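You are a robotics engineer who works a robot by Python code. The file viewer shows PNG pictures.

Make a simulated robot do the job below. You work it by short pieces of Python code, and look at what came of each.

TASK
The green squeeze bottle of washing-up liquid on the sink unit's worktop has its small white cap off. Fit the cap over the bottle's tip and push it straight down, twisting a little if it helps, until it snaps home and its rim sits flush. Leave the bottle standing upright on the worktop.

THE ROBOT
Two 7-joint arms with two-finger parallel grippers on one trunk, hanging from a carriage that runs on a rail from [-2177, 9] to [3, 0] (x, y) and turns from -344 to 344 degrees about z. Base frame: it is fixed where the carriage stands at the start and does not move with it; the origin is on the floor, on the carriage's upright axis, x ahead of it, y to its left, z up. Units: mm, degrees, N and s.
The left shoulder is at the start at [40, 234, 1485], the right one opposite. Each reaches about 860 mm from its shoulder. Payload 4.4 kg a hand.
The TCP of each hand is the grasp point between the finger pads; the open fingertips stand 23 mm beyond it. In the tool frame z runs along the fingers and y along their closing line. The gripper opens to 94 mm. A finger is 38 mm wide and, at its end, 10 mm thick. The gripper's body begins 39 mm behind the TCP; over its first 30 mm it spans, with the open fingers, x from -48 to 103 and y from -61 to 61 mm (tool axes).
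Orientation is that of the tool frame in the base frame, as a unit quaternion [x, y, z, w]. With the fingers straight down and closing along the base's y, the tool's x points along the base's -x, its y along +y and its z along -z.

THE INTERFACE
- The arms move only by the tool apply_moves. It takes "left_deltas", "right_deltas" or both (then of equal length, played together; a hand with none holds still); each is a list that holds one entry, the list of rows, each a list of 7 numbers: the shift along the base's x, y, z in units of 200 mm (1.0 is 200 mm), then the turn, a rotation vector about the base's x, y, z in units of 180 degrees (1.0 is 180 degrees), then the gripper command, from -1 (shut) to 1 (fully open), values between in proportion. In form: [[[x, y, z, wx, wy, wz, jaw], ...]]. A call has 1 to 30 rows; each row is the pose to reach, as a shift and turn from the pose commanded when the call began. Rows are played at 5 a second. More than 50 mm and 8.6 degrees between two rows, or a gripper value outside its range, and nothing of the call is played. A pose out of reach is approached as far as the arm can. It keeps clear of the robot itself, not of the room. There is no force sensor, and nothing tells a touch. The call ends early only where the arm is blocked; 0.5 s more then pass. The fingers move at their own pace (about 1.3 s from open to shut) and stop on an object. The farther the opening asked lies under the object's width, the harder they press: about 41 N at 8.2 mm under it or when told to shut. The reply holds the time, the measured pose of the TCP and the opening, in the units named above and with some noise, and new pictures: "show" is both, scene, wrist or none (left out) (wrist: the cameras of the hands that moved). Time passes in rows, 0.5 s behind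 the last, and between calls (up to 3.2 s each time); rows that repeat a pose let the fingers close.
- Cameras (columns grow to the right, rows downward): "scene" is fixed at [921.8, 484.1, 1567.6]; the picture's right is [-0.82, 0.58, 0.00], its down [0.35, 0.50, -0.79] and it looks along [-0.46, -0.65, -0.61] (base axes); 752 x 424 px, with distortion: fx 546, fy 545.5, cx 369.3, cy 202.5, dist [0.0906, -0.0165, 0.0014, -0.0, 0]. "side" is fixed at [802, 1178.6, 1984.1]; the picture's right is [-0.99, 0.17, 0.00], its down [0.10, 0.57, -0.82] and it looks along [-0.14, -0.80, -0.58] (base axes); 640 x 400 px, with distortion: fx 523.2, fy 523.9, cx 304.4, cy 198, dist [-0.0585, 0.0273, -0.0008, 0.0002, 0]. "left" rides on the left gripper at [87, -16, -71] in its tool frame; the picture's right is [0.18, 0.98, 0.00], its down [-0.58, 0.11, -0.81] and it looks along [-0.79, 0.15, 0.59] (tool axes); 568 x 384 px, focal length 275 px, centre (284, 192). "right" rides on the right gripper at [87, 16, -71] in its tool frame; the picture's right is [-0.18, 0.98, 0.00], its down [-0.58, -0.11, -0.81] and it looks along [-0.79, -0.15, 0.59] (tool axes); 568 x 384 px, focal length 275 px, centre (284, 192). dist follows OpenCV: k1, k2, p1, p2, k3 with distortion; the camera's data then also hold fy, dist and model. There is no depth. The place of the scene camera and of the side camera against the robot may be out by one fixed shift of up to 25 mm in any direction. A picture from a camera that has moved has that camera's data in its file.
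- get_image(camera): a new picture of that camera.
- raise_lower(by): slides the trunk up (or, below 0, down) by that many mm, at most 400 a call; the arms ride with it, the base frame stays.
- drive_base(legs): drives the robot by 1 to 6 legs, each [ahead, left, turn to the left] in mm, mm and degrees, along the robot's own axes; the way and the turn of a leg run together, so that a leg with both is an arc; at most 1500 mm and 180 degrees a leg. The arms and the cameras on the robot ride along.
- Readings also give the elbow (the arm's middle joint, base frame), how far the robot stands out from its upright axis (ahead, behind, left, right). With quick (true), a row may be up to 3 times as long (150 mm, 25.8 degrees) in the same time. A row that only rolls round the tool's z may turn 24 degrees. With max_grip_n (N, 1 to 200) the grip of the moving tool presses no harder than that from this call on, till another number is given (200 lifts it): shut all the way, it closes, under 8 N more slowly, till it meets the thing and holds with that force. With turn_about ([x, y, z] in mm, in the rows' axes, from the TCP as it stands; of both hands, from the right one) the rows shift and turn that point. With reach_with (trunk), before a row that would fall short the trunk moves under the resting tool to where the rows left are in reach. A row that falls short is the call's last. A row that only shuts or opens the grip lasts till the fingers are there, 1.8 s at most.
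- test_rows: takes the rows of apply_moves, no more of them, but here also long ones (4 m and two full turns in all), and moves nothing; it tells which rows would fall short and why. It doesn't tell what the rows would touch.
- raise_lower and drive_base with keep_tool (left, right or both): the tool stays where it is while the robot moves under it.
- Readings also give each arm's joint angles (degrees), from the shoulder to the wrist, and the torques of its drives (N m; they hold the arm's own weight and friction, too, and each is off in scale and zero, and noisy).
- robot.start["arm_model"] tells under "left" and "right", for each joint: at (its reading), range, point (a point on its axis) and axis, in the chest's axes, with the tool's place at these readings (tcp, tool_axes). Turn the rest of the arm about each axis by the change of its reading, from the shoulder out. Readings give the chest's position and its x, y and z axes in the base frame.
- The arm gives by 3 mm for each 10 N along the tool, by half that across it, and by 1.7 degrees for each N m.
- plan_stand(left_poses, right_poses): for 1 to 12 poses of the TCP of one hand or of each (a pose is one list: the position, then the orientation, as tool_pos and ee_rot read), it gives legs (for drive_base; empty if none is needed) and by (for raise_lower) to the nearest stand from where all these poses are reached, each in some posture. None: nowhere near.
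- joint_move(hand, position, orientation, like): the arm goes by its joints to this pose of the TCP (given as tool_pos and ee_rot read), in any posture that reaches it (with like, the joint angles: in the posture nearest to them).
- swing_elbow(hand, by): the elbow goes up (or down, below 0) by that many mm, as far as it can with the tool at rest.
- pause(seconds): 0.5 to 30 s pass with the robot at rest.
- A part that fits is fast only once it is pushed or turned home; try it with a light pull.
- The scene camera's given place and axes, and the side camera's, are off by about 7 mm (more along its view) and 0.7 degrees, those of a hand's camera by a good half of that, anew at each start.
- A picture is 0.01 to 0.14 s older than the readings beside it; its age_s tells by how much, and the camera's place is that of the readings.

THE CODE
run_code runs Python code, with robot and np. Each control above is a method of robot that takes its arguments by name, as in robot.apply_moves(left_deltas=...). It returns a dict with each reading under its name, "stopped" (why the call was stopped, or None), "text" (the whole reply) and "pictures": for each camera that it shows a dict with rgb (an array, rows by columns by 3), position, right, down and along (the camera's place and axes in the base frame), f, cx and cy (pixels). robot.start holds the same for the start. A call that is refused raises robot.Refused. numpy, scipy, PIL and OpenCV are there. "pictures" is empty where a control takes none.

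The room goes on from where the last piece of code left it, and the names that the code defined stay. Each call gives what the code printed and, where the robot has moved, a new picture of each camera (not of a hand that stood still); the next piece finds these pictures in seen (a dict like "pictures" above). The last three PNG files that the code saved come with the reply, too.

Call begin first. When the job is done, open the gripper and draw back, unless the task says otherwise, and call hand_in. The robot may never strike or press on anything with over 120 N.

Request:
begin()

```text
The code runs in /workdir/runs/start0.
clock: 0.0
left_tool_pos: [586.0, 206.8, 1352.4]
left_ee_rot: [0.0, 1.0, 0.001, 0.001]
left_opening: 94.0
left_joint angles: [89.7, 37.6, -84.6, 88.2, -90.4, 95.1, -129.4]
left_joint torques: [24.28, 1.25, 9.22, 0.91, 0.33, -0.31, 0.07]
left_elbow: [356.8, 438.1, 1488.2]
right_tool_pos: [584.0, -250.9, 999.6]
right_ee_rot: [0.0, 1.0, 0.0, 0.0]
right_opening: 94.0
right_joint angles: [33.6, 15.0, -25.8, 62.1, 25.8, -88.9, 14.5]
right_joint torques: [18.84, 2.31, 5.94, 7.23, -0.36, 0.27, -0.01]
right_elbow: [267.9, -316.1, 1195.7]
trunk travel left (down, up): [-622.0, 148.0]
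robot x, y, heading: [-1.7, -2.3, -0.1]
stands out: [640.0, 94.0, 512.0, 393.0]
chest position: [0.2, -0.1, 1485.7]
chest axes: [[1.0, 0.0, 0.0], [0.0, 1.0, 0.0], [0.0, 0.0, 1.0]]
at 0 s; pictures: scene, right, left, side
```

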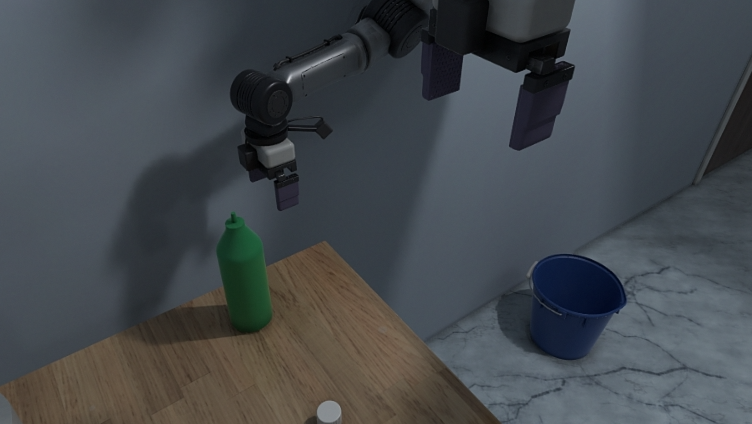

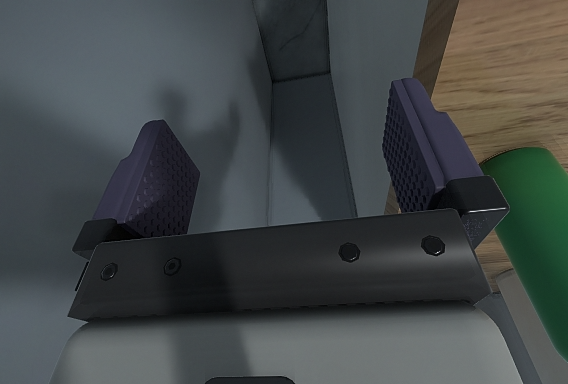

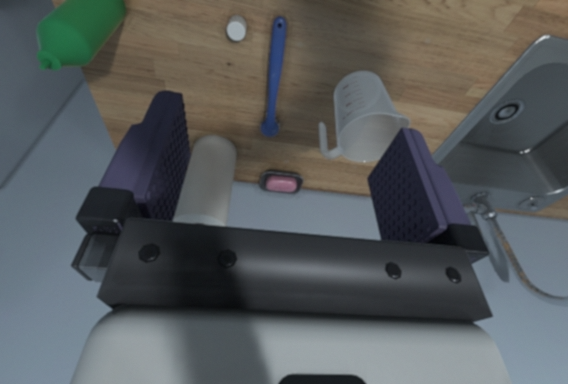

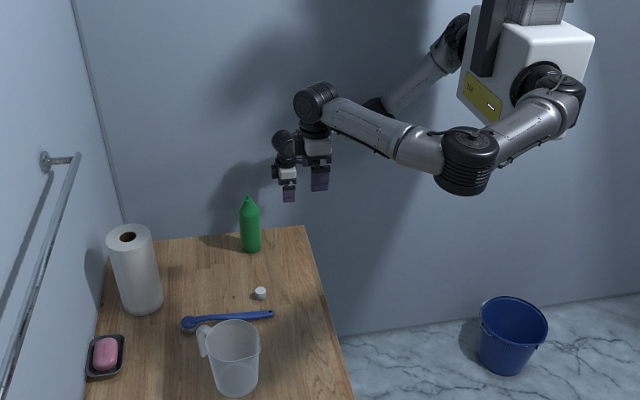

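```python
import numpy as np, cv2
from PIL import Image
from scipy.spatial.transform import Rotation as R
np.set_printoptions(suppress=True, precision=3)
S=robot.start
print(S.keys())
for k,p in S['pictures'].items():
    print(k,{a:(b if a!='rgb' else b.shape) for a,b in p.items()})
print(S['arm_model'])
def crop(p,box,s,name):
    im=Image.fromarray(p['rgb']).crop(box); im=im.resize((int(im.width*s),int(im.height*s)),Image.BICUBIC); im.save(name)
crop(S['pictures']['scene'],(180,190,400,424),4,'a.png')
crop(S['pictures']['side'],(200,170,330,330),6,'b.png')
crop(S['pictures']['left'],(0,0,300,150),4,'c.png')
```

```text
dict_keys(['stopped', 'text', 'clock', 'left_tool_pos', 'left_ee_rot', 'left_opening', 'left_joint angles', 'left_joint torques', 'left_elbow', 'right_tool_pos', 'right_ee_rot', 'right_opening', 'right_joint angles', 'right_joint torques', 'right_elbow', 'trunk travel left (down, up)', 'robot x, y, heading', 'stands out', 'chest position', 'chest axes', 'pictures', 'arm_model'])
scene {'position': array([ 921.8,  484.1, 1567.6]), 'right': array([-0.817,  0.577,  0.   ]), 'down': array([ 0.353,  0.5  , -0.79 ]), 'along': array([-0.456, -0.645, -0.613]), 'f': 546.0, 'cx': 369.3, 'cy': 202.5, 'fy': 545.5, 'dist': array([ 0.091, -0.017,  0.001, -0.   ,  0.   ]), 'model': 'radial', 'age_s': 0.088, 'rgb': (424, 752, 3)}
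right {'position': array([ 496.5, -233.9, 1071.1]), 'right': array([ 0.185,  0.983, -0.001]), 'down': array([ 0.582, -0.109,  0.806]), 'along': array([ 0.792, -0.149, -0.592]), 'f': 274.7, 'cx': 284.0, 'cy': 192.0, 'age_s': 0.042, 'rgb': (384, 568, 3)}
left {'position': array([ 499.6,  189.6, 1424. ]), 'right': array([-0.185,  0.983,  0.001]), 'down': array([0.582, 0.109, 0.806]), 'along': array([ 0.792,  0.149, -0.592]), 'f': 274.7, 'cx': 284.0, 'cy': 192.0, 'age_s': 0.031, 'rgb': (384, 568, 3)}
side {'position': array([ 802. , 1178.6, 1984.1]), 'right': array([-0.985,  0.171,  0.   ]), 'down': array([ 0.099,  0.569, -0.817]), 'along': array([-0.14 , -0.804, -0.577]), 'f': 523.2, 'cx': 304.4, 'cy': 198.0, 'fy': 523.9, 'dist': array([-0.059,  0.027, -0.001,  0.   ,  0.   ]), 'model': 'radial', 'age_s': 0.079, 'rgb': (400, 640, 3)}
{'left': {'at': [89.65, 37.56, -84.62, 88.19, -90.43, 95.15, -129.39], 'range': [[-66.0, 170.0], [-23.0, 147.0], [-147.0, 147.0], [2.0, 144.0], [-164.0, 164.0], [-115.0, 115.0], [-172.0, 172.0]], 'point': [[40.0, 161.4, 0.0], [40.0, 234.4, 0.0], [129.1, 302.8, -0.5], [355.9, 438.0, 1.0], [445.9, 377.6, 10.1], [585.8, 207.3, 30.0], [585.8, 207.3, -25.0]], 'axis': [[0.0, -1.0, 0.0], [0.0061, 0.0, 1.0], [-0.7927, -0.6096, 0.0048], [0.051, -0.0743, -0.9959], [-0.6321, 0.7696, -0.0898], [0.7728, 0.6347, -0.0002], [0.0001, 0.0002, 1.0]], 'slides': [False, False, False, False, False, False, False], 'tcp': [585.8, 207.2, -132.0], 'tool_axes': [[-1.0, -0.0002, 0.0001], [-0.0002, 1.0, -0.0002], [-0.0001, -0.0002, -1.0]]}, 'right': {'at': [33.62, 15.0, -25.83, 62.09, 25.78, -88.9, 14.53], 'range': [[-66.0, 170.0], [-23.0, 147.0], [-147.0, 147.0], [2.0, 144.0], [-164.0, 164.0], [-115.0, 115.0], [-172.0, 172.0]], 'point': [[40.0, -161.4, 0.0], [40.0, -234.3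, 0.0], [100.1, -263.4, -90.3], [265.7, -318.1, -288.5], [369.4, -305.3, -318.7], [583.6, -249.8, -322.9], [583.6, -249.8, -377.9]], 'axis': [[0.0, -1.0, 0.0], [-0.8327, 0.0, -0.5537], [0.5349, -0.2589, -0.8043], [0.2338, -0.8694, 0.4353], [0.9679, 0.2508, -0.0191], [0.2508, -0.968, 0.0005], [0.0002, -0.0005, -1.0]], 'slides': [False, False, False, False, False, False, False], 'tcp': [583.7, -249.9, -484.9], 'tool_axes': [[-1.0, 0.0001, -0.0002], [0.0001, 1.0, -0.0005], [0.0002, -0.0005, -1.0]]}}
at 0 s; pictures: a.png, b.png, c.png
```

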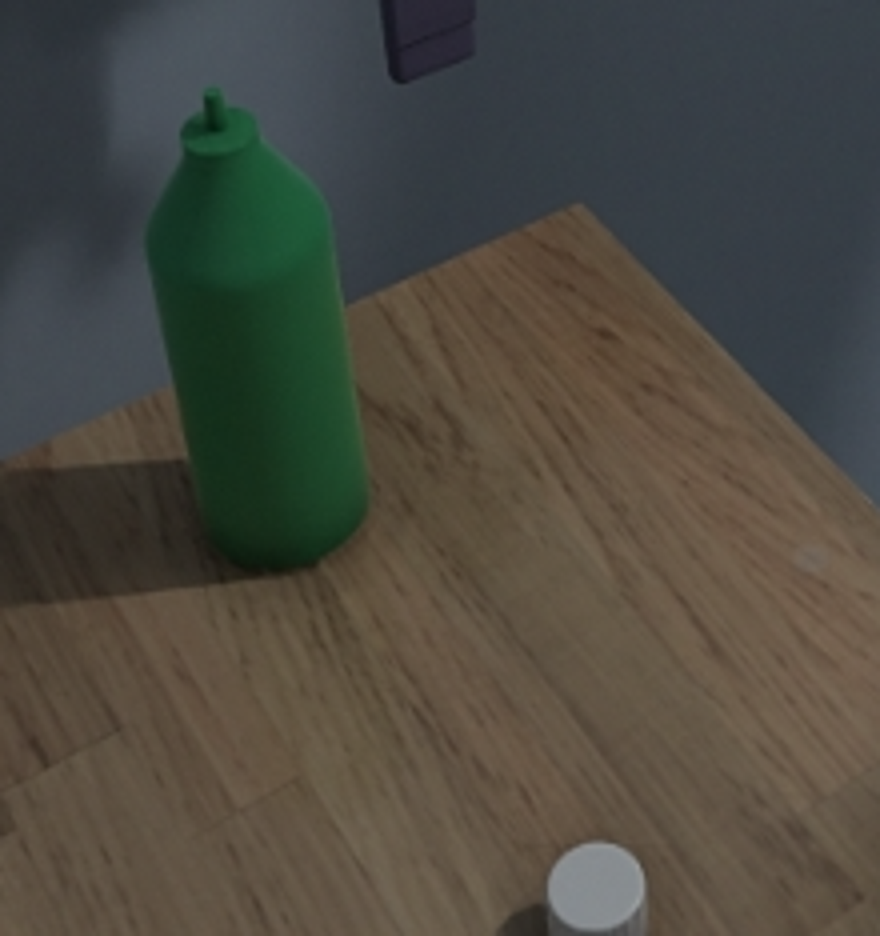

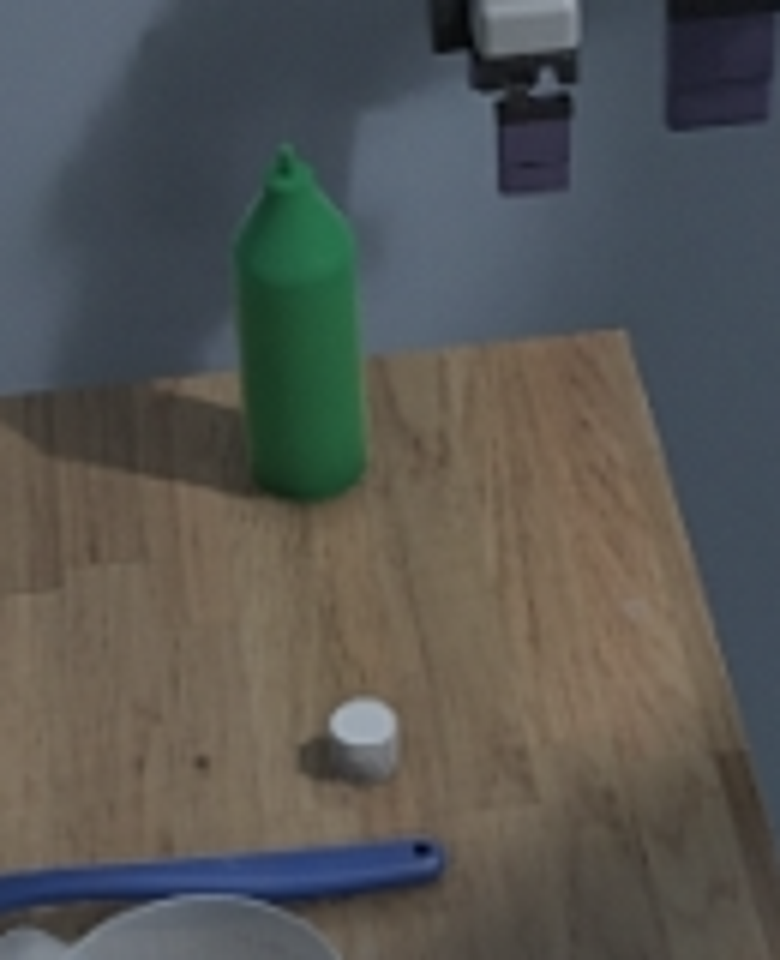

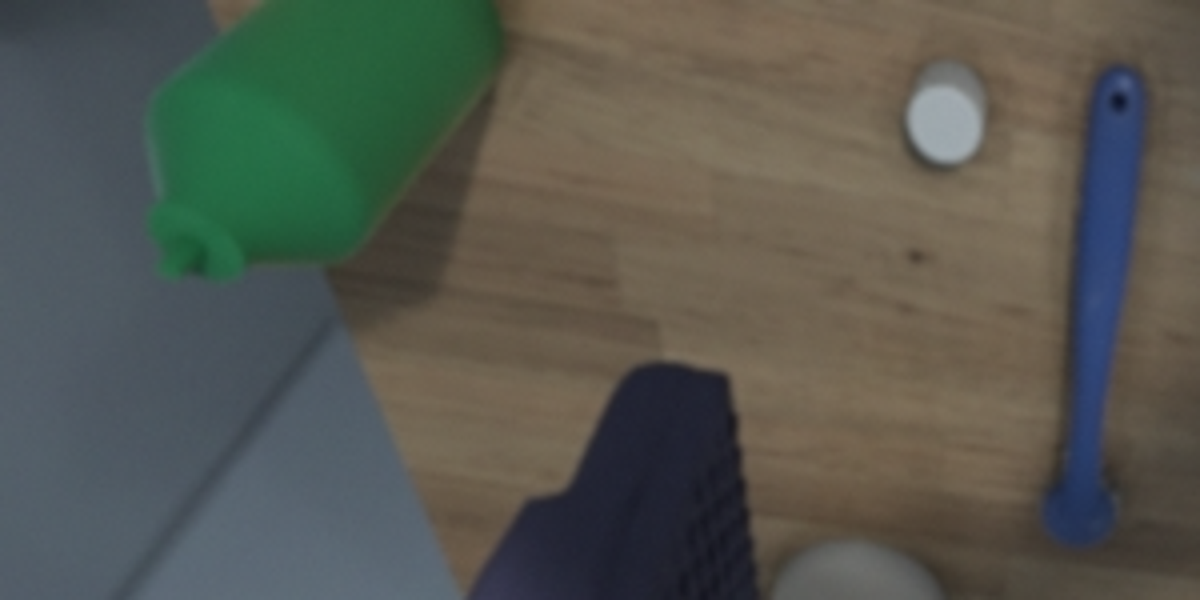

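```python
def Kd(p):
    K=np.array([[p['f'],0,p['cx']],[0,p.get('fy',p['f']),p['cy']],[0,0,1.]]); d=np.array(p.get('dist',np.zeros(5)),float); return K,d
def Rc(p):
    M=np.array([p['right'],p['down'],p['along']],float).T
    u,s,vt=np.linalg.svd(M); return u@vt
def ray(p,uv):
    K,d=Kd(p); x=cv2.undistortPoints(np.array([[uv]],float),K,d)[0,0]
    v=Rc(p)@np.array([x[0],x[1],1.]); return np.array(p['position'],float),v/np.linalg.norm(v)
def proj(p,X):
    K,d=Kd(p); X=np.atleast_2d(np.array(X,float)); Xc=(X-p['position'])@Rc(p)
    return cv2.projectPoints(Xc,np.zeros(3),np.zeros(3),K,d)[0][:,0].squeeze()
def tri(obs):
    A=np.zeros((3,3));b=np.zeros(3)
    rs=[ray(p,uv) for p,uv in obs]
    for o,v in rs:
        M=np.eye(3)-np.outer(v,v);A+=M;b+=M@o
    X=np.linalg.solve(A,b)
    return X,[float(np.linalg.norm(np.cross(X-o,v))) for o,v in rs]
def onz(p,uv,z):
    o,v=ray(p,uv); return o+v*(z-o[2])/v[2]
P0=S['pictures']
print('tip',tri([(P0['scene'],(233.2,213)),(P0['side'],(247.7,194.7)),(P0['left'],(44.5,67))]))
print('cap',tri([(P0['scene'],(329,411.5)),(P0['side'],(260.5,290.3)),(P0['left'],(236.2,31))]))
print('corner',tri([(P0['scene'],(325.3,241)),(P0['side'],(304.3,225))]))
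print('base',tri([(P0['scene'],(251,316)),(P0['side'],(251.3,247))]))
for k in ['scene','side']:
    print(k,proj(P0[k],S['left_tool_pos']),proj(P0[k],S['right_tool_pos']))
```

```text
tip (array([ 743.333,  -79.384, 1104.686]), [6.975710303020273, 10.382672948658765, 15.240134115959627])
cap (array([736.459, 141.174, 932.674]), [4.669066138743696, 10.743117756217817, 15.070083646600022])
corner (array([ 572.679, -143.681,  927.938]), [0.5139560744014564, 0.5139560744012626])
base (array([752.234, -62.665, 929.422]), [1.4434025328718467, 1.4434025328722022])
scene [504.905  98.969] [286.315 181.033]
side [325.14  171.991] [295.532 188.727]
at 0 s; pictures: none, as the robot has not moved
```

```python
last=dict(S)
cmd={h:[np.array(S[h+'_tool_pos'],float),R.from_quat([0,1,0,0])] for h in ['left','right']}
jaw={'left':1.0,'right':1.0}
LOG=[]
def mkrows(h,pos=None,rot=None,j=None,step=35,astep=7,hold=0,n=None):
    p0,r0=cmd[h]
    pos=p0 if pos is None else np.array(pos,float); rot=r0 if rot is None else rot
    j=jaw[h] if j is None else j
    d=pos-p0; rv=(rot*r0.inv()).as_rotvec(degrees=True)
    if n is None: n=int(max(1,np.ceil(np.linalg.norm(d)/step),np.ceil(np.linalg.norm(rv)/astep)))
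    rows=[list(d*(i/n)/200)+list(rv*(i/n)/180)+[j] for i in range(1,n+1)]
    rows+= [rows[-1]]*hold
    return [[float(x) for x in r] for r in rows],pos,rot,j
def rep(r,h):
    q=R.from_quat(r[h+'_ee_rot'])
    print(h,'pos',np.array(r[h+'_tool_pos']),'err',np.array(r[h+'_tool_pos'])-cmd[h][0],'rerr',(q*cmd[h][1].inv()).as_rotvec(degrees=True),'open',r[h+'_opening'],'stopped',r['stopped'],'t',r['clock'])
def mv(h,pos=None,rot=None,j=None,step=35,astep=7,hold=0,show='none',quiet=False,n=None,**kw):
    global last
    rows,pos,rot,j=mkrows(h,pos,rot,j,step,astep,hold,n)
    r=robot.apply_moves(**{h+'_deltas':[rows]},show=show,**kw)
    cmd[h]=[pos,rot]; jaw[h]=j; last=r
    if not quiet or r['stopped']: rep(r,h)
    if r['stopped']: print(r['text'])
    return r
def test(h,pos=None,rot=None,**kw):
    rows,*_=mkrows(h,pos,rot,**kw)
    r=robot.test_rows(**{h+'_deltas':[rows]}); print(r['text']); return r
def shot(c):
    r=robot.get_image(camera=c); p=r['pictures'][c]; p['r']={k:v for k,v in r.items() if k!='pictures'}; return p
DOWN=R.from_quat([0,1,0,0])
test('left',[700,120,1200])
r=mv('left',[700,120,1200])
L1=shot('left'); print(L1['r']['text'])
```

```text
every row is in reach
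left pos [ 699.1  118.6 1203.8] err [-0.9 -1.4  3.8] rerr [ 0.115 -0.115  0.   ] open 94.0 stopped None t 1.9
taken
at 2 s; pictures: scene, left, side
```

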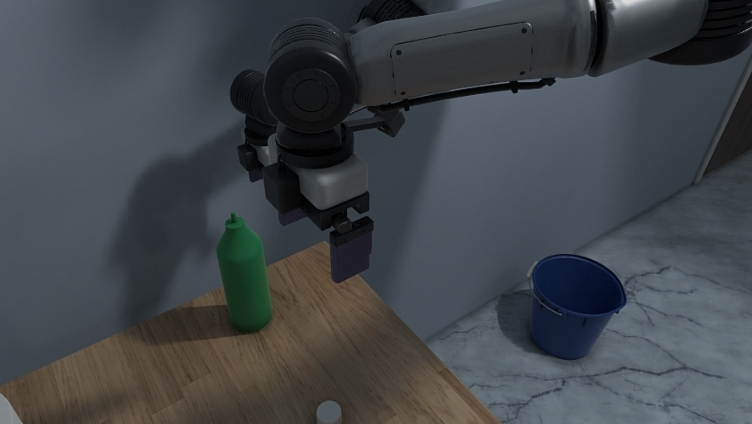

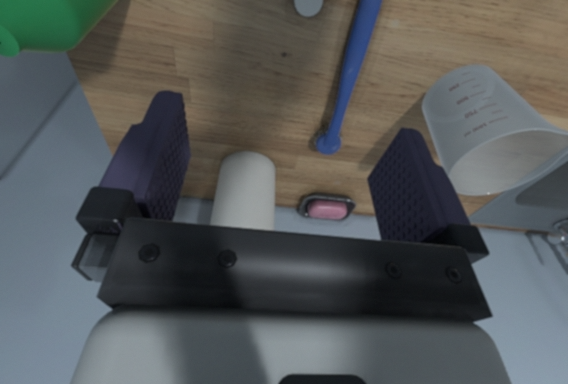

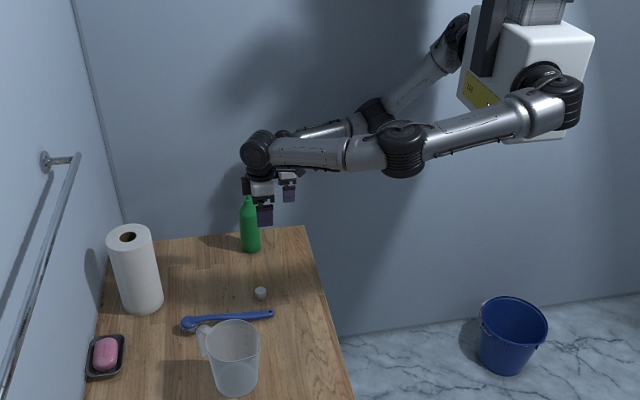

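```python
V=[]
for pos in [[620,150,1080],[600,60,1050],[610,-10,1180]]:
    if pos[1]<0: mv('left',[600,60,1180])
    mv('left',pos,hold=2)
    p=shot('left'); V.append(p); rep(p['r'],'left') if 'left_tool_pos' in p['r'] else None
    print(p['position'],p['along'])
for i,p in enumerate(V): crop(p,(0,0,568,260),2.5,f'v{i}.png')
```

```text
left pos [ 621.5  149.1 1083.8] err [ 1.5 -0.9  3.8] rerr [ 0.115 -0.115  0.   ] open 94.0 stopped None t 3.5
[ 534.8  134.1 1155. ] [ 0.794  0.147 -0.59 ]
left pos [ 599.9   58.3 1051.9] err [-0.1 -1.7  1.9] rerr [ 0.115 -0.115  0.   ] open 94.0 stopped None t 4.7
[ 513.5   42.4 1122.6] [ 0.793  0.147 -0.592]
left pos [ 602.7   59.3 1180.4] err [ 2.7 -0.7  0.4] rerr [ 0.115 -0.115  0.   ] open 94.0 stopped None t 6.0
left pos [ 612.8   -9.6 1181.2] err [2.8 0.4 1.2] rerr [0.115 0.    0.   ] open 94.0 stopped None t 7.0
[ 525.2  -27.1 1250.7] [ 0.792  0.149 -0.592]
at 7 s; pictures: scene, left, side, v0.png, v1.png, v2.png
```

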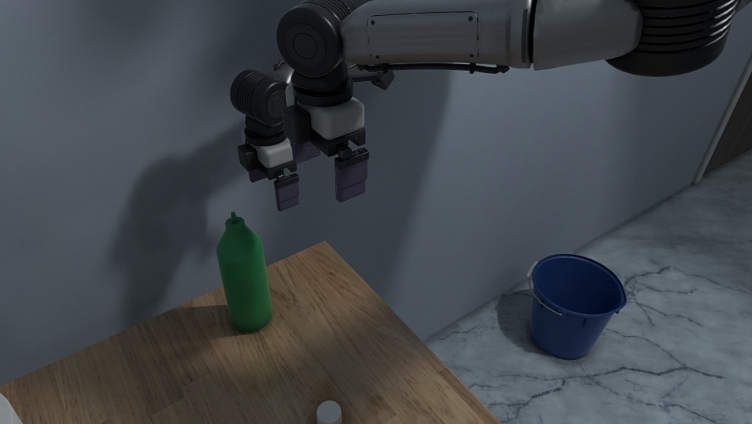

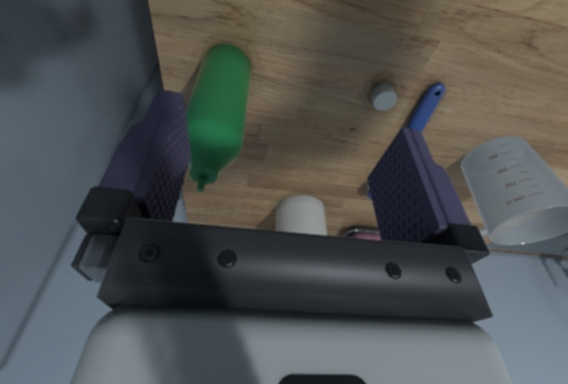

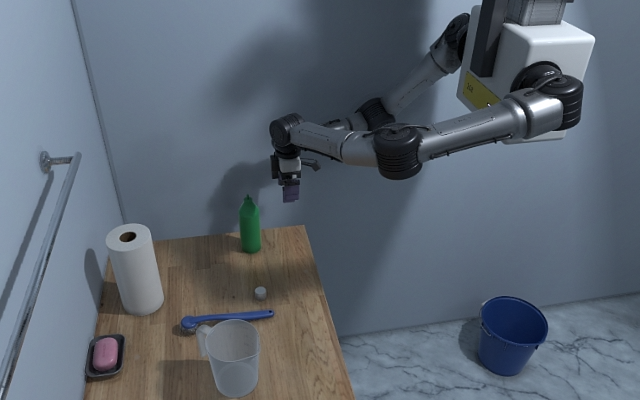

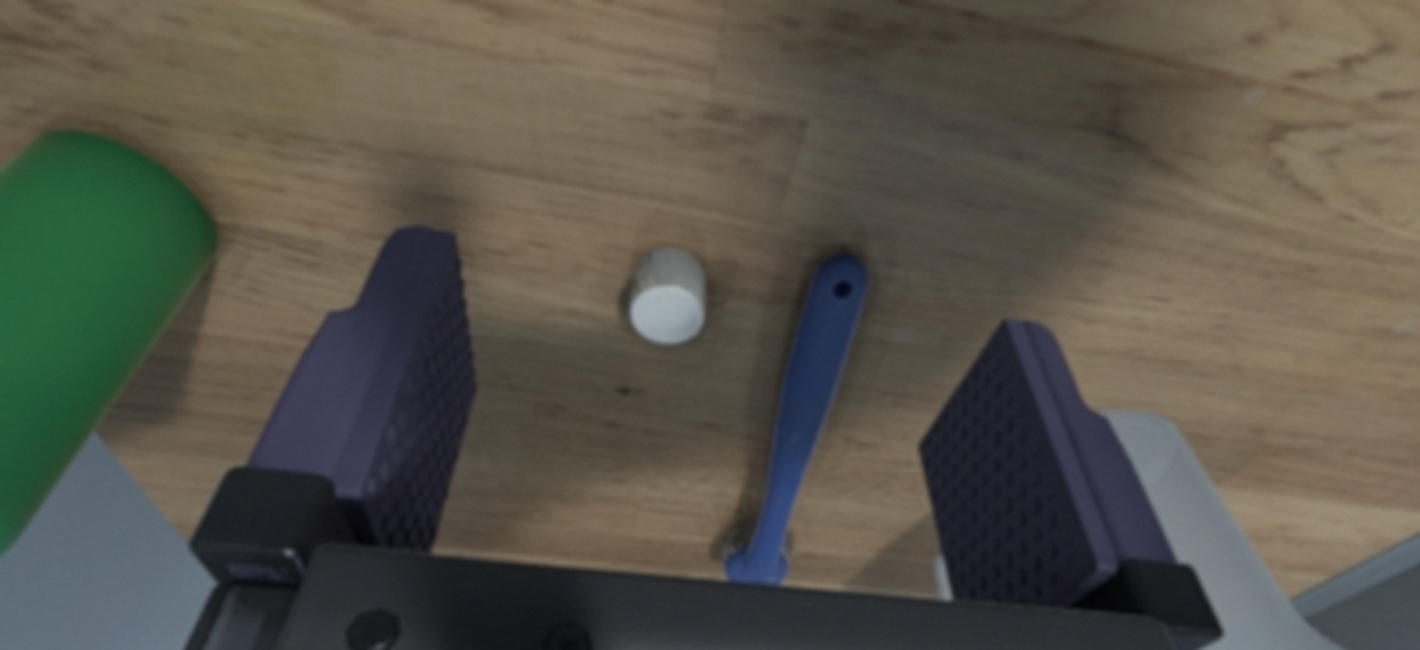

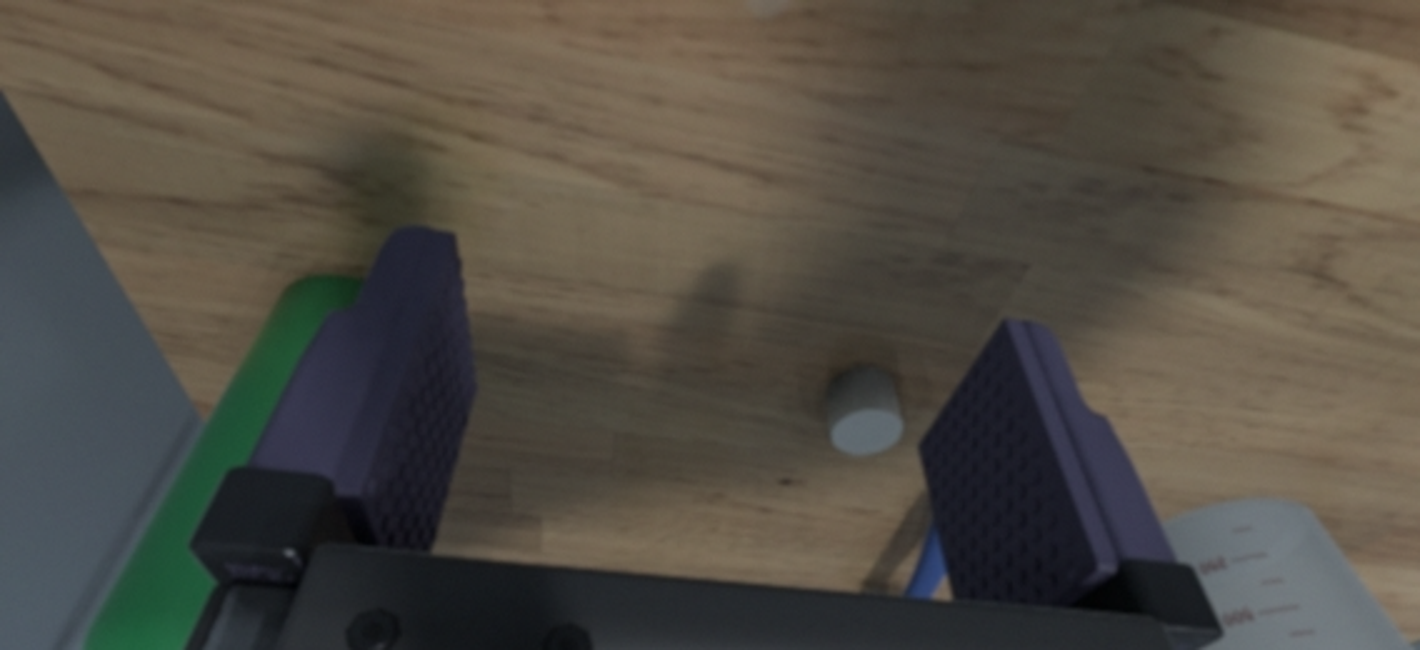

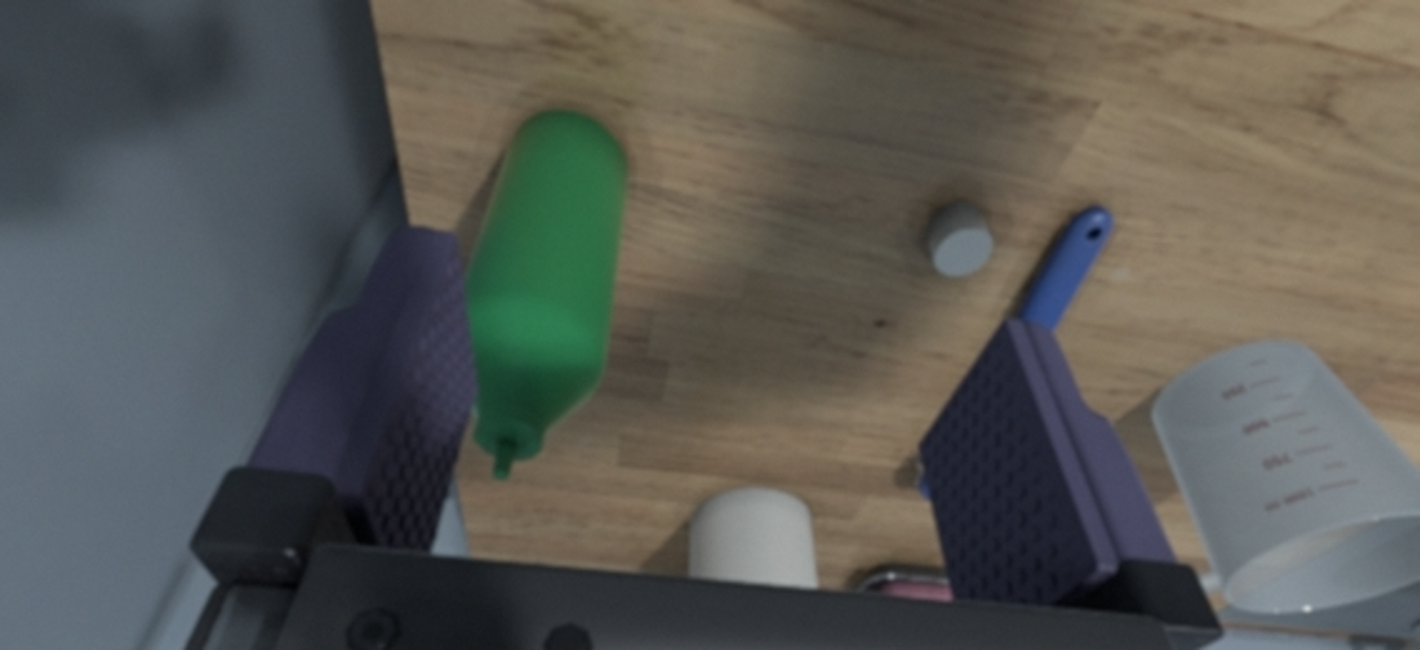

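```python
a=lambda x,y,s=2.5:(x/s,y/s)
capobs=[(V[0],a(667,315)),(V[1],a(866,431)),(V[2],a(961,254)),(P0['left'],(236.2,31))]
print('cap',tri(capobs),tri(capobs[:3]))
kn=[(V[0],a(623,390)),(V[1],a(786,482)),(V[2],a(880,323)),(P0['left'],a(915,256,4)),(L1,(285.5,54.8))]
print('knot',tri(kn))
ho=[(V[0],a(843,289)),(V[2],a(1094,233)),(P0['left'],a(1119,101,4))]
print('hole',tri(ho))
print('tip',tri([(V[2],a(501,475)),(P0['left'],(43.5,67))]))
print('knot fixed',tri([(P0['side'],(200+201/6,170+763/6)),kn[0]]))
for p in V+[L1]:
    print(p['r'].keys() if p is L1 else '', p['position'], p['age_s'])
```

```text
cap (array([724.803, 150.31 , 929.835]), [1.351815193299808, 0.3638695125063117, 0.5798793650929689, 0.682240182609792]) (array([726.429, 151.092, 928.192]), [0.9353669592322205, 0.2882278936162267, 0.736187939531087])
knot (array([799.329, 137.366, 905.354]), [1.1547407163627936, 0.3387673446007924, 1.3092626102831961, 0.8483178538026342, 2.0306522926765203])
hole (array([706.144, 221.685, 919.472]), [1.3947816795712324, 1.1189305076804927, 0.3047401215962039])
tip (array([ 728.821,  -63.259, 1105.843]), [0.5274871194302797, 0.5274871194303367])
knot fixed (array([815.103, 130.719, 904.342]), [11.03354259307645, 11.03354259307654])
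 [ 534.8  134.1 1155. ] 0.045
 [ 513.5   42.4 1122.6] 0.023
 [ 525.2  -27.1 1250.7] 0.048
dict_keys(['stopped', 'text', 'taken']) [ 614.3  102.3 1273.8] 0.04
at 7 s; pictures: none, as the robot has not moved
```

```python
for uv in [(696,184),(427,341),(580,250)]: print('wall',onz(P0['scene'],uv,0))
for uv in [(640,291),(340,338)]: print('wall side',onz(P0['side'],uv,0))
for uv in [(325.3,241),(0,385),(500,424)]: print('top',onz(P0['scene'],uv,905))
print('bucket',onz(P0['scene'],(565,335),0))
def yawed(az,tilt=0):
    # tool whose camera looks toward azimuth az; tilt leans fingers toward az
    return R.from_euler('z',az,degrees=True)*R.from_euler('y',-tilt,degrees=True)*DOWN
print(yawed(50,45).as_matrix())
lp=[[725,150,940,*yawed(0).as_quat()],[729,-63,1170,*yawed(-30).as_quat()],[729,-63,1100,*yawed(-30).as_quat()]]
lp=[[float(x) for x in p] for p in lp]
r=robot.plan_stand(left_poses=lp); print(r['text'])
rp=[[float(x) for x in [665,-140,1090,*yawed(50,45).as_quat()]]]*3
r=robot.plan_stand(left_poses=lp,right_poses=rp); print(r['text'])
print(last['text'])
```

```text
wall [-1598.952  -389.399     0.   ]
wall [  47.954 -402.022    0.   ]
wall [-775.116 -398.248    0.   ]
wall side [-1295.557  -431.588     0.   ]
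wall side [ 352.609 -415.24     0.   ]
top [ 559.719 -166.857  905.   ]
top [1064.558 -173.757  905.   ]
top [559.477 261.893 905.   ]
bucket [-368.368 -147.049    0.   ]
[[-0.455 -0.766  0.455]
 [-0.542  0.643  0.542]
 [-0.707  0.    -0.707]]
legs: [[0.0, 0.0, -60.0]]
by: -200.0
legs: None
by: None
clock: 7.0
left_tool_pos: [612.8, -9.6, 1181.2]
left_ee_rot: [0.0, 1.0, 0.001, 0.0]
left_opening: 94.0
left_joint angles: [76.6, 5.2, -91.2, 59.8, -100.4, 81.3, -124.5]
left_joint torques: [26.98, -0.03, 7.31, 2.3, 0.26, -0.43, 0.11]
left_elbow: [405.9, 236.8, 1397.4]
right_tool_pos: [584.0, -250.5, 999.6]
right_ee_rot: [0.0, 1.0, 0.0, 0.0]
right_opening: 94.0
right_joint angles: [33.6, 15.0, -25.8, 62.1, 25.8, -88.9, 14.5]
right_joint torques: [18.94, 2.39, 6.32, 7.58, -0.37, 0.26, -0.01]
right_elbow: [267.9, -316.1, 1195.7]
left joints allow a turn about the tool's z of: [40.0, -300.0]
trunk travel left (down, up): [-622.0, 148.0]
robot x, y, heading: [-1.7, -2.3, -0.1]
stands out: [666.0, 94.0, 308.0, 392.0]
chest position: [0.2, 0.1, 1485.7]
chest axes: [[1.0, 0.0001, 0.0], [-0.0001, 1.0, 0.0003], [0.0, -0.0003, 1.0]]
at 7 s; pictures: scene, side
```

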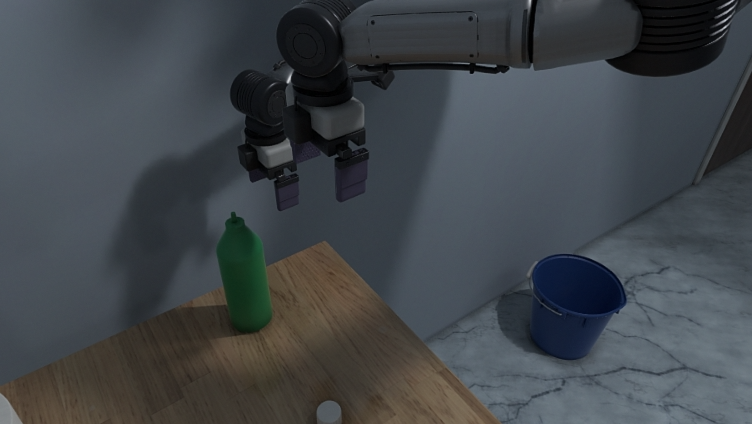

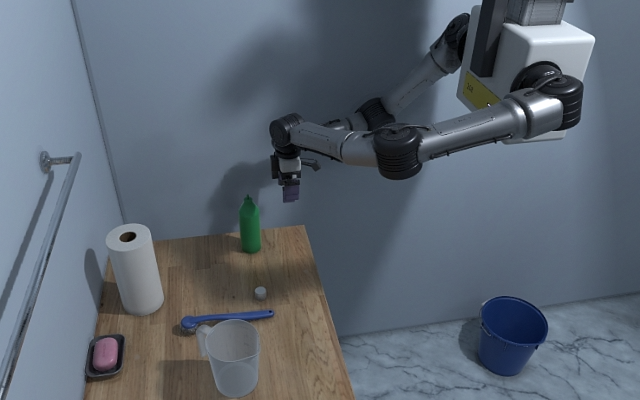

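```python
def sync(r):
    global last
    last=r
    for h in ['left','right']:
        cmd[h]=[np.array(r[h+'_tool_pos'],float),R.from_quat(r[h+'_ee_rot'])]
r=robot.raise_lower(by=145); print(r['stopped'], r['right_tool_pos'], r['left_tool_pos'])
r=robot.drive_base(legs=[[0,0,38]]); print(r['text']); sync(r)
```

```text
None [584.7, -250.2, 1146.0] [611.8, -10.3, 1325.4]
clock: 11.7
left_tool_pos: [487.9, 369.5, 1325.0]
left_ee_rot: [-0.327, 0.945, -0.001, 0.0]
left_opening: 94.0
left_joint angles: [76.5, 5.3, -90.7, 60.0, -100.8, 81.7, -124.4]
left_joint torques: [26.83, -0.76, 7.12, 1.78, 0.29, -0.32, 0.13]
left_elbow: [172.4, 436.6, 1539.7]
right_tool_pos: [613.0, 163.6, 1145.7]
right_ee_rot: [-0.326, 0.945, 0.0, 0.001]
right_opening: 94.0
right_joint angles: [33.6, 15.0, -25.6, 62.5, 25.7, -89.3, 14.5]
right_joint torques: [18.77, 3.0, 6.33, 7.35, -0.34, 0.31, 0.03]
right_elbow: [406.0, -86.5, 1341.1]
trunk travel left (down, up): [-765.0, 5.0]
robot x, y, heading: [1.9, -3.2, 38.2]
stands out: [666.0, 94.0, 308.0, 393.0]
chest position: [0.5, 0.7, 1628.1]
chest axes: [[0.7863, 0.6178, 0.0], [-0.6178, 0.7863, 0.0], [0.0, 0.0, 1.0]]
at 12 s; pictures: scene, right, left, side
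```

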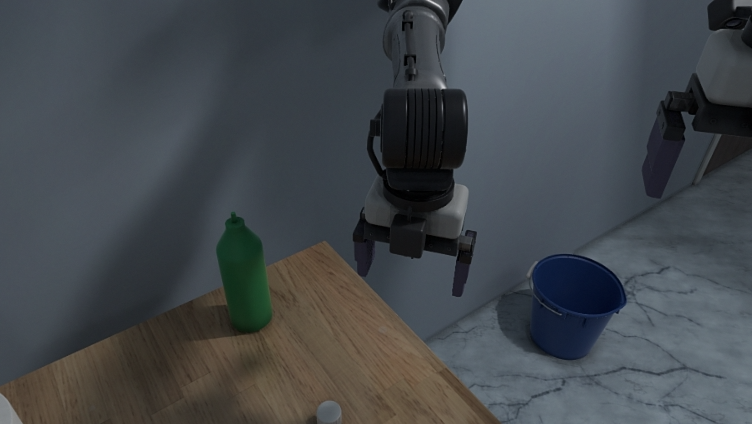

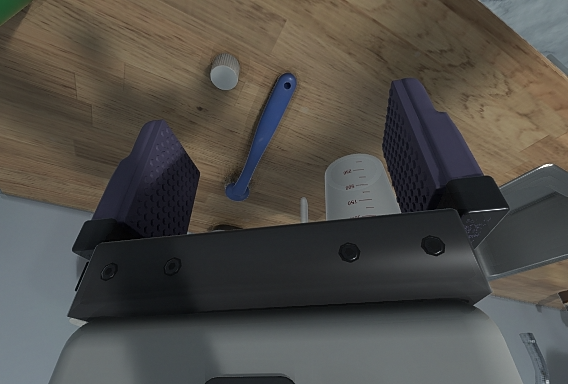

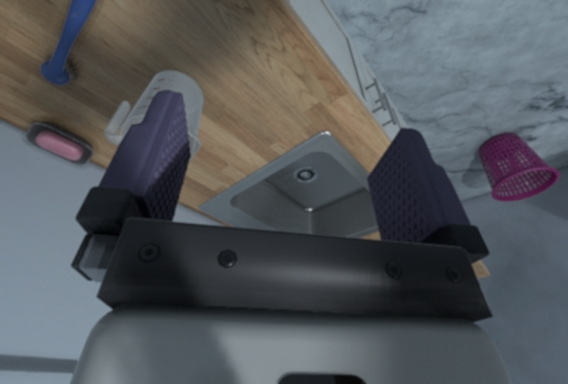

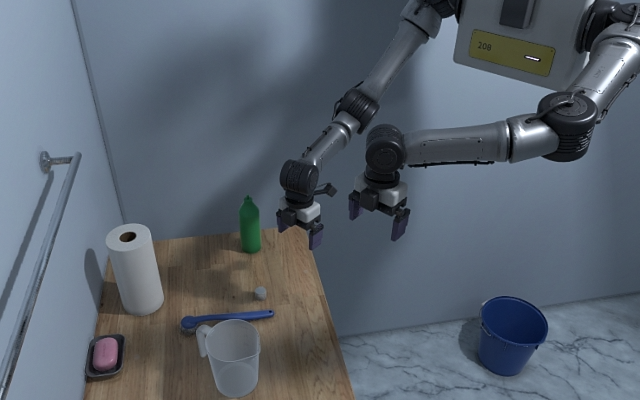

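```python
RV=[shot('right')]
r=robot.raise_lower(by=-320,keep_tool='both'); print(r['text']); sync(r)
test('right',[725,150,940],yawed(10))
```

```text
clock: 16.9
left_tool_pos: [487.1, 371.3, 1326.3]
left_ee_rot: [-0.327, 0.945, -0.001, 0.0]
left_opening: 94.0
left_joint angles: [102.0, 3.5, -79.1, 56.4, -86.1, 106.2, -125.3]
left_joint torques: [26.19, 2.72, 6.65, 0.83, 0.29, -0.41, 0.09]
left_elbow: [178.6, 427.6, 1393.2]
right_tool_pos: [612.8, 164.0, 1145.1]
right_ee_rot: [-0.328, 0.945, 0.0, 0.0]
right_opening: 94.0
right_joint angles: [62.7, 33.9, -46.1, 89.1, 64.6, -115.2, 40.7]
right_joint torques: [20.27, 2.45, 11.55, 2.83, -0.42, 0.32, -0.05]
right_elbow: [527.0, -124.6, 1179.8]
trunk travel left (down, up): [-445.0, 325.0]
robot x, y, heading: [1.9, -3.2, 38.2]
stands out: [666.0, 94.0, 304.0, 509.0]
chest position: [0.7, 0.0, 1310.2]
chest axes: [[0.7861, 0.6181, 0.0002], [-0.6181, 0.7861, 0.0], [-0.0001, -0.0001, 1.0]]
every row is in reach
at 17 s; pictures: scene, side
```

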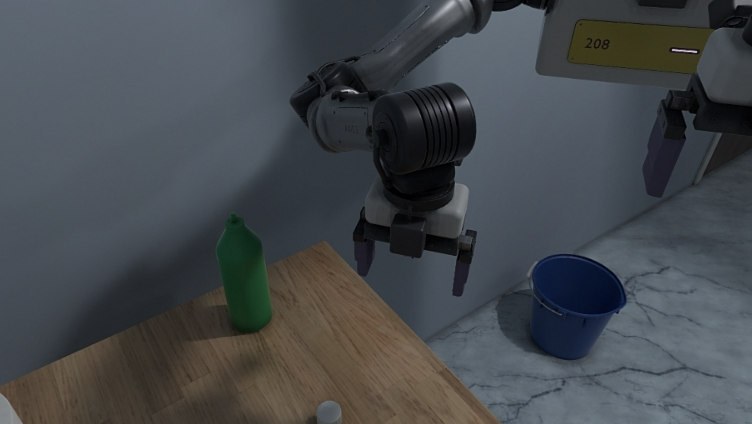

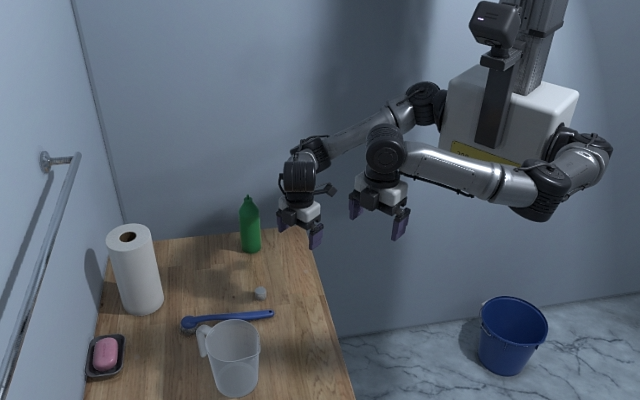

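```python
r=robot.swing_elbow(hand='right',by=130); print(r['stopped'],r['right_elbow'],r['right_joint angles'],r['right_tool_pos']); sync(r)
for pos,az in [([650,120,1010],30),([665,150,975],0),([700,150,1000],0)]:
    r=mv('right',pos,yawed(az),hold=4); print(r['right_elbow'],r['right_joint angles'],r['chest position'])
    p=shot('right'); p['tool']=(np.array(r['right_tool_pos']),R.from_quat(r['right_ee_rot'])); RV.append(p)
for i,p in enumerate(RV[1:]): crop(p,(100,0,460,240),4,f'v{i}.png')
```

```text
None [557.0, -155.6, 1313.8] [91.4, 42.6, -92.1, 89.1, 91.0, -88.8, 46.6] [612.6, 164.0, 1144.9]
right pos [ 650.7  119.  1008.6] err [ 0.7 -1.  -1.4] rerr [ 0.362 -0.022 -0.093] open 94.0 stopped None t 20.6
[545.8, -178.1, 1253.7] [78.3, 45.7, -94.5, 82.8, 83.4, -76.0, 46.6] [-0.8, 0.0, 1310.6]
right pos [667.4 151.1 972.6] err [ 2.4  1.1 -2.4] rerr [ 0.115  0.115 -0.115] open 94.0 stopped None t 22.5
[542.0, -137.5, 1230.2] [75.7, 38.4, -94.5, 71.3, 83.6, -73.8, 72.4] [-0.6, 0.0, 1308.7]
right pos [702.9 152.7 998.6] err [ 2.9  2.7 -1.4] rerr [0.115 0.115 0.   ] open 94.0 stopped None t 23.8
[545.3, -122.7, 1237.1] [77.6, 36.8, -92.8, 63.6, 85.7, -76.5, 65.7] [-0.6, 0.0, 1308.7]
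at 24 s; pictures: scene, right, side, v0.png, v1.png, v2.png
```

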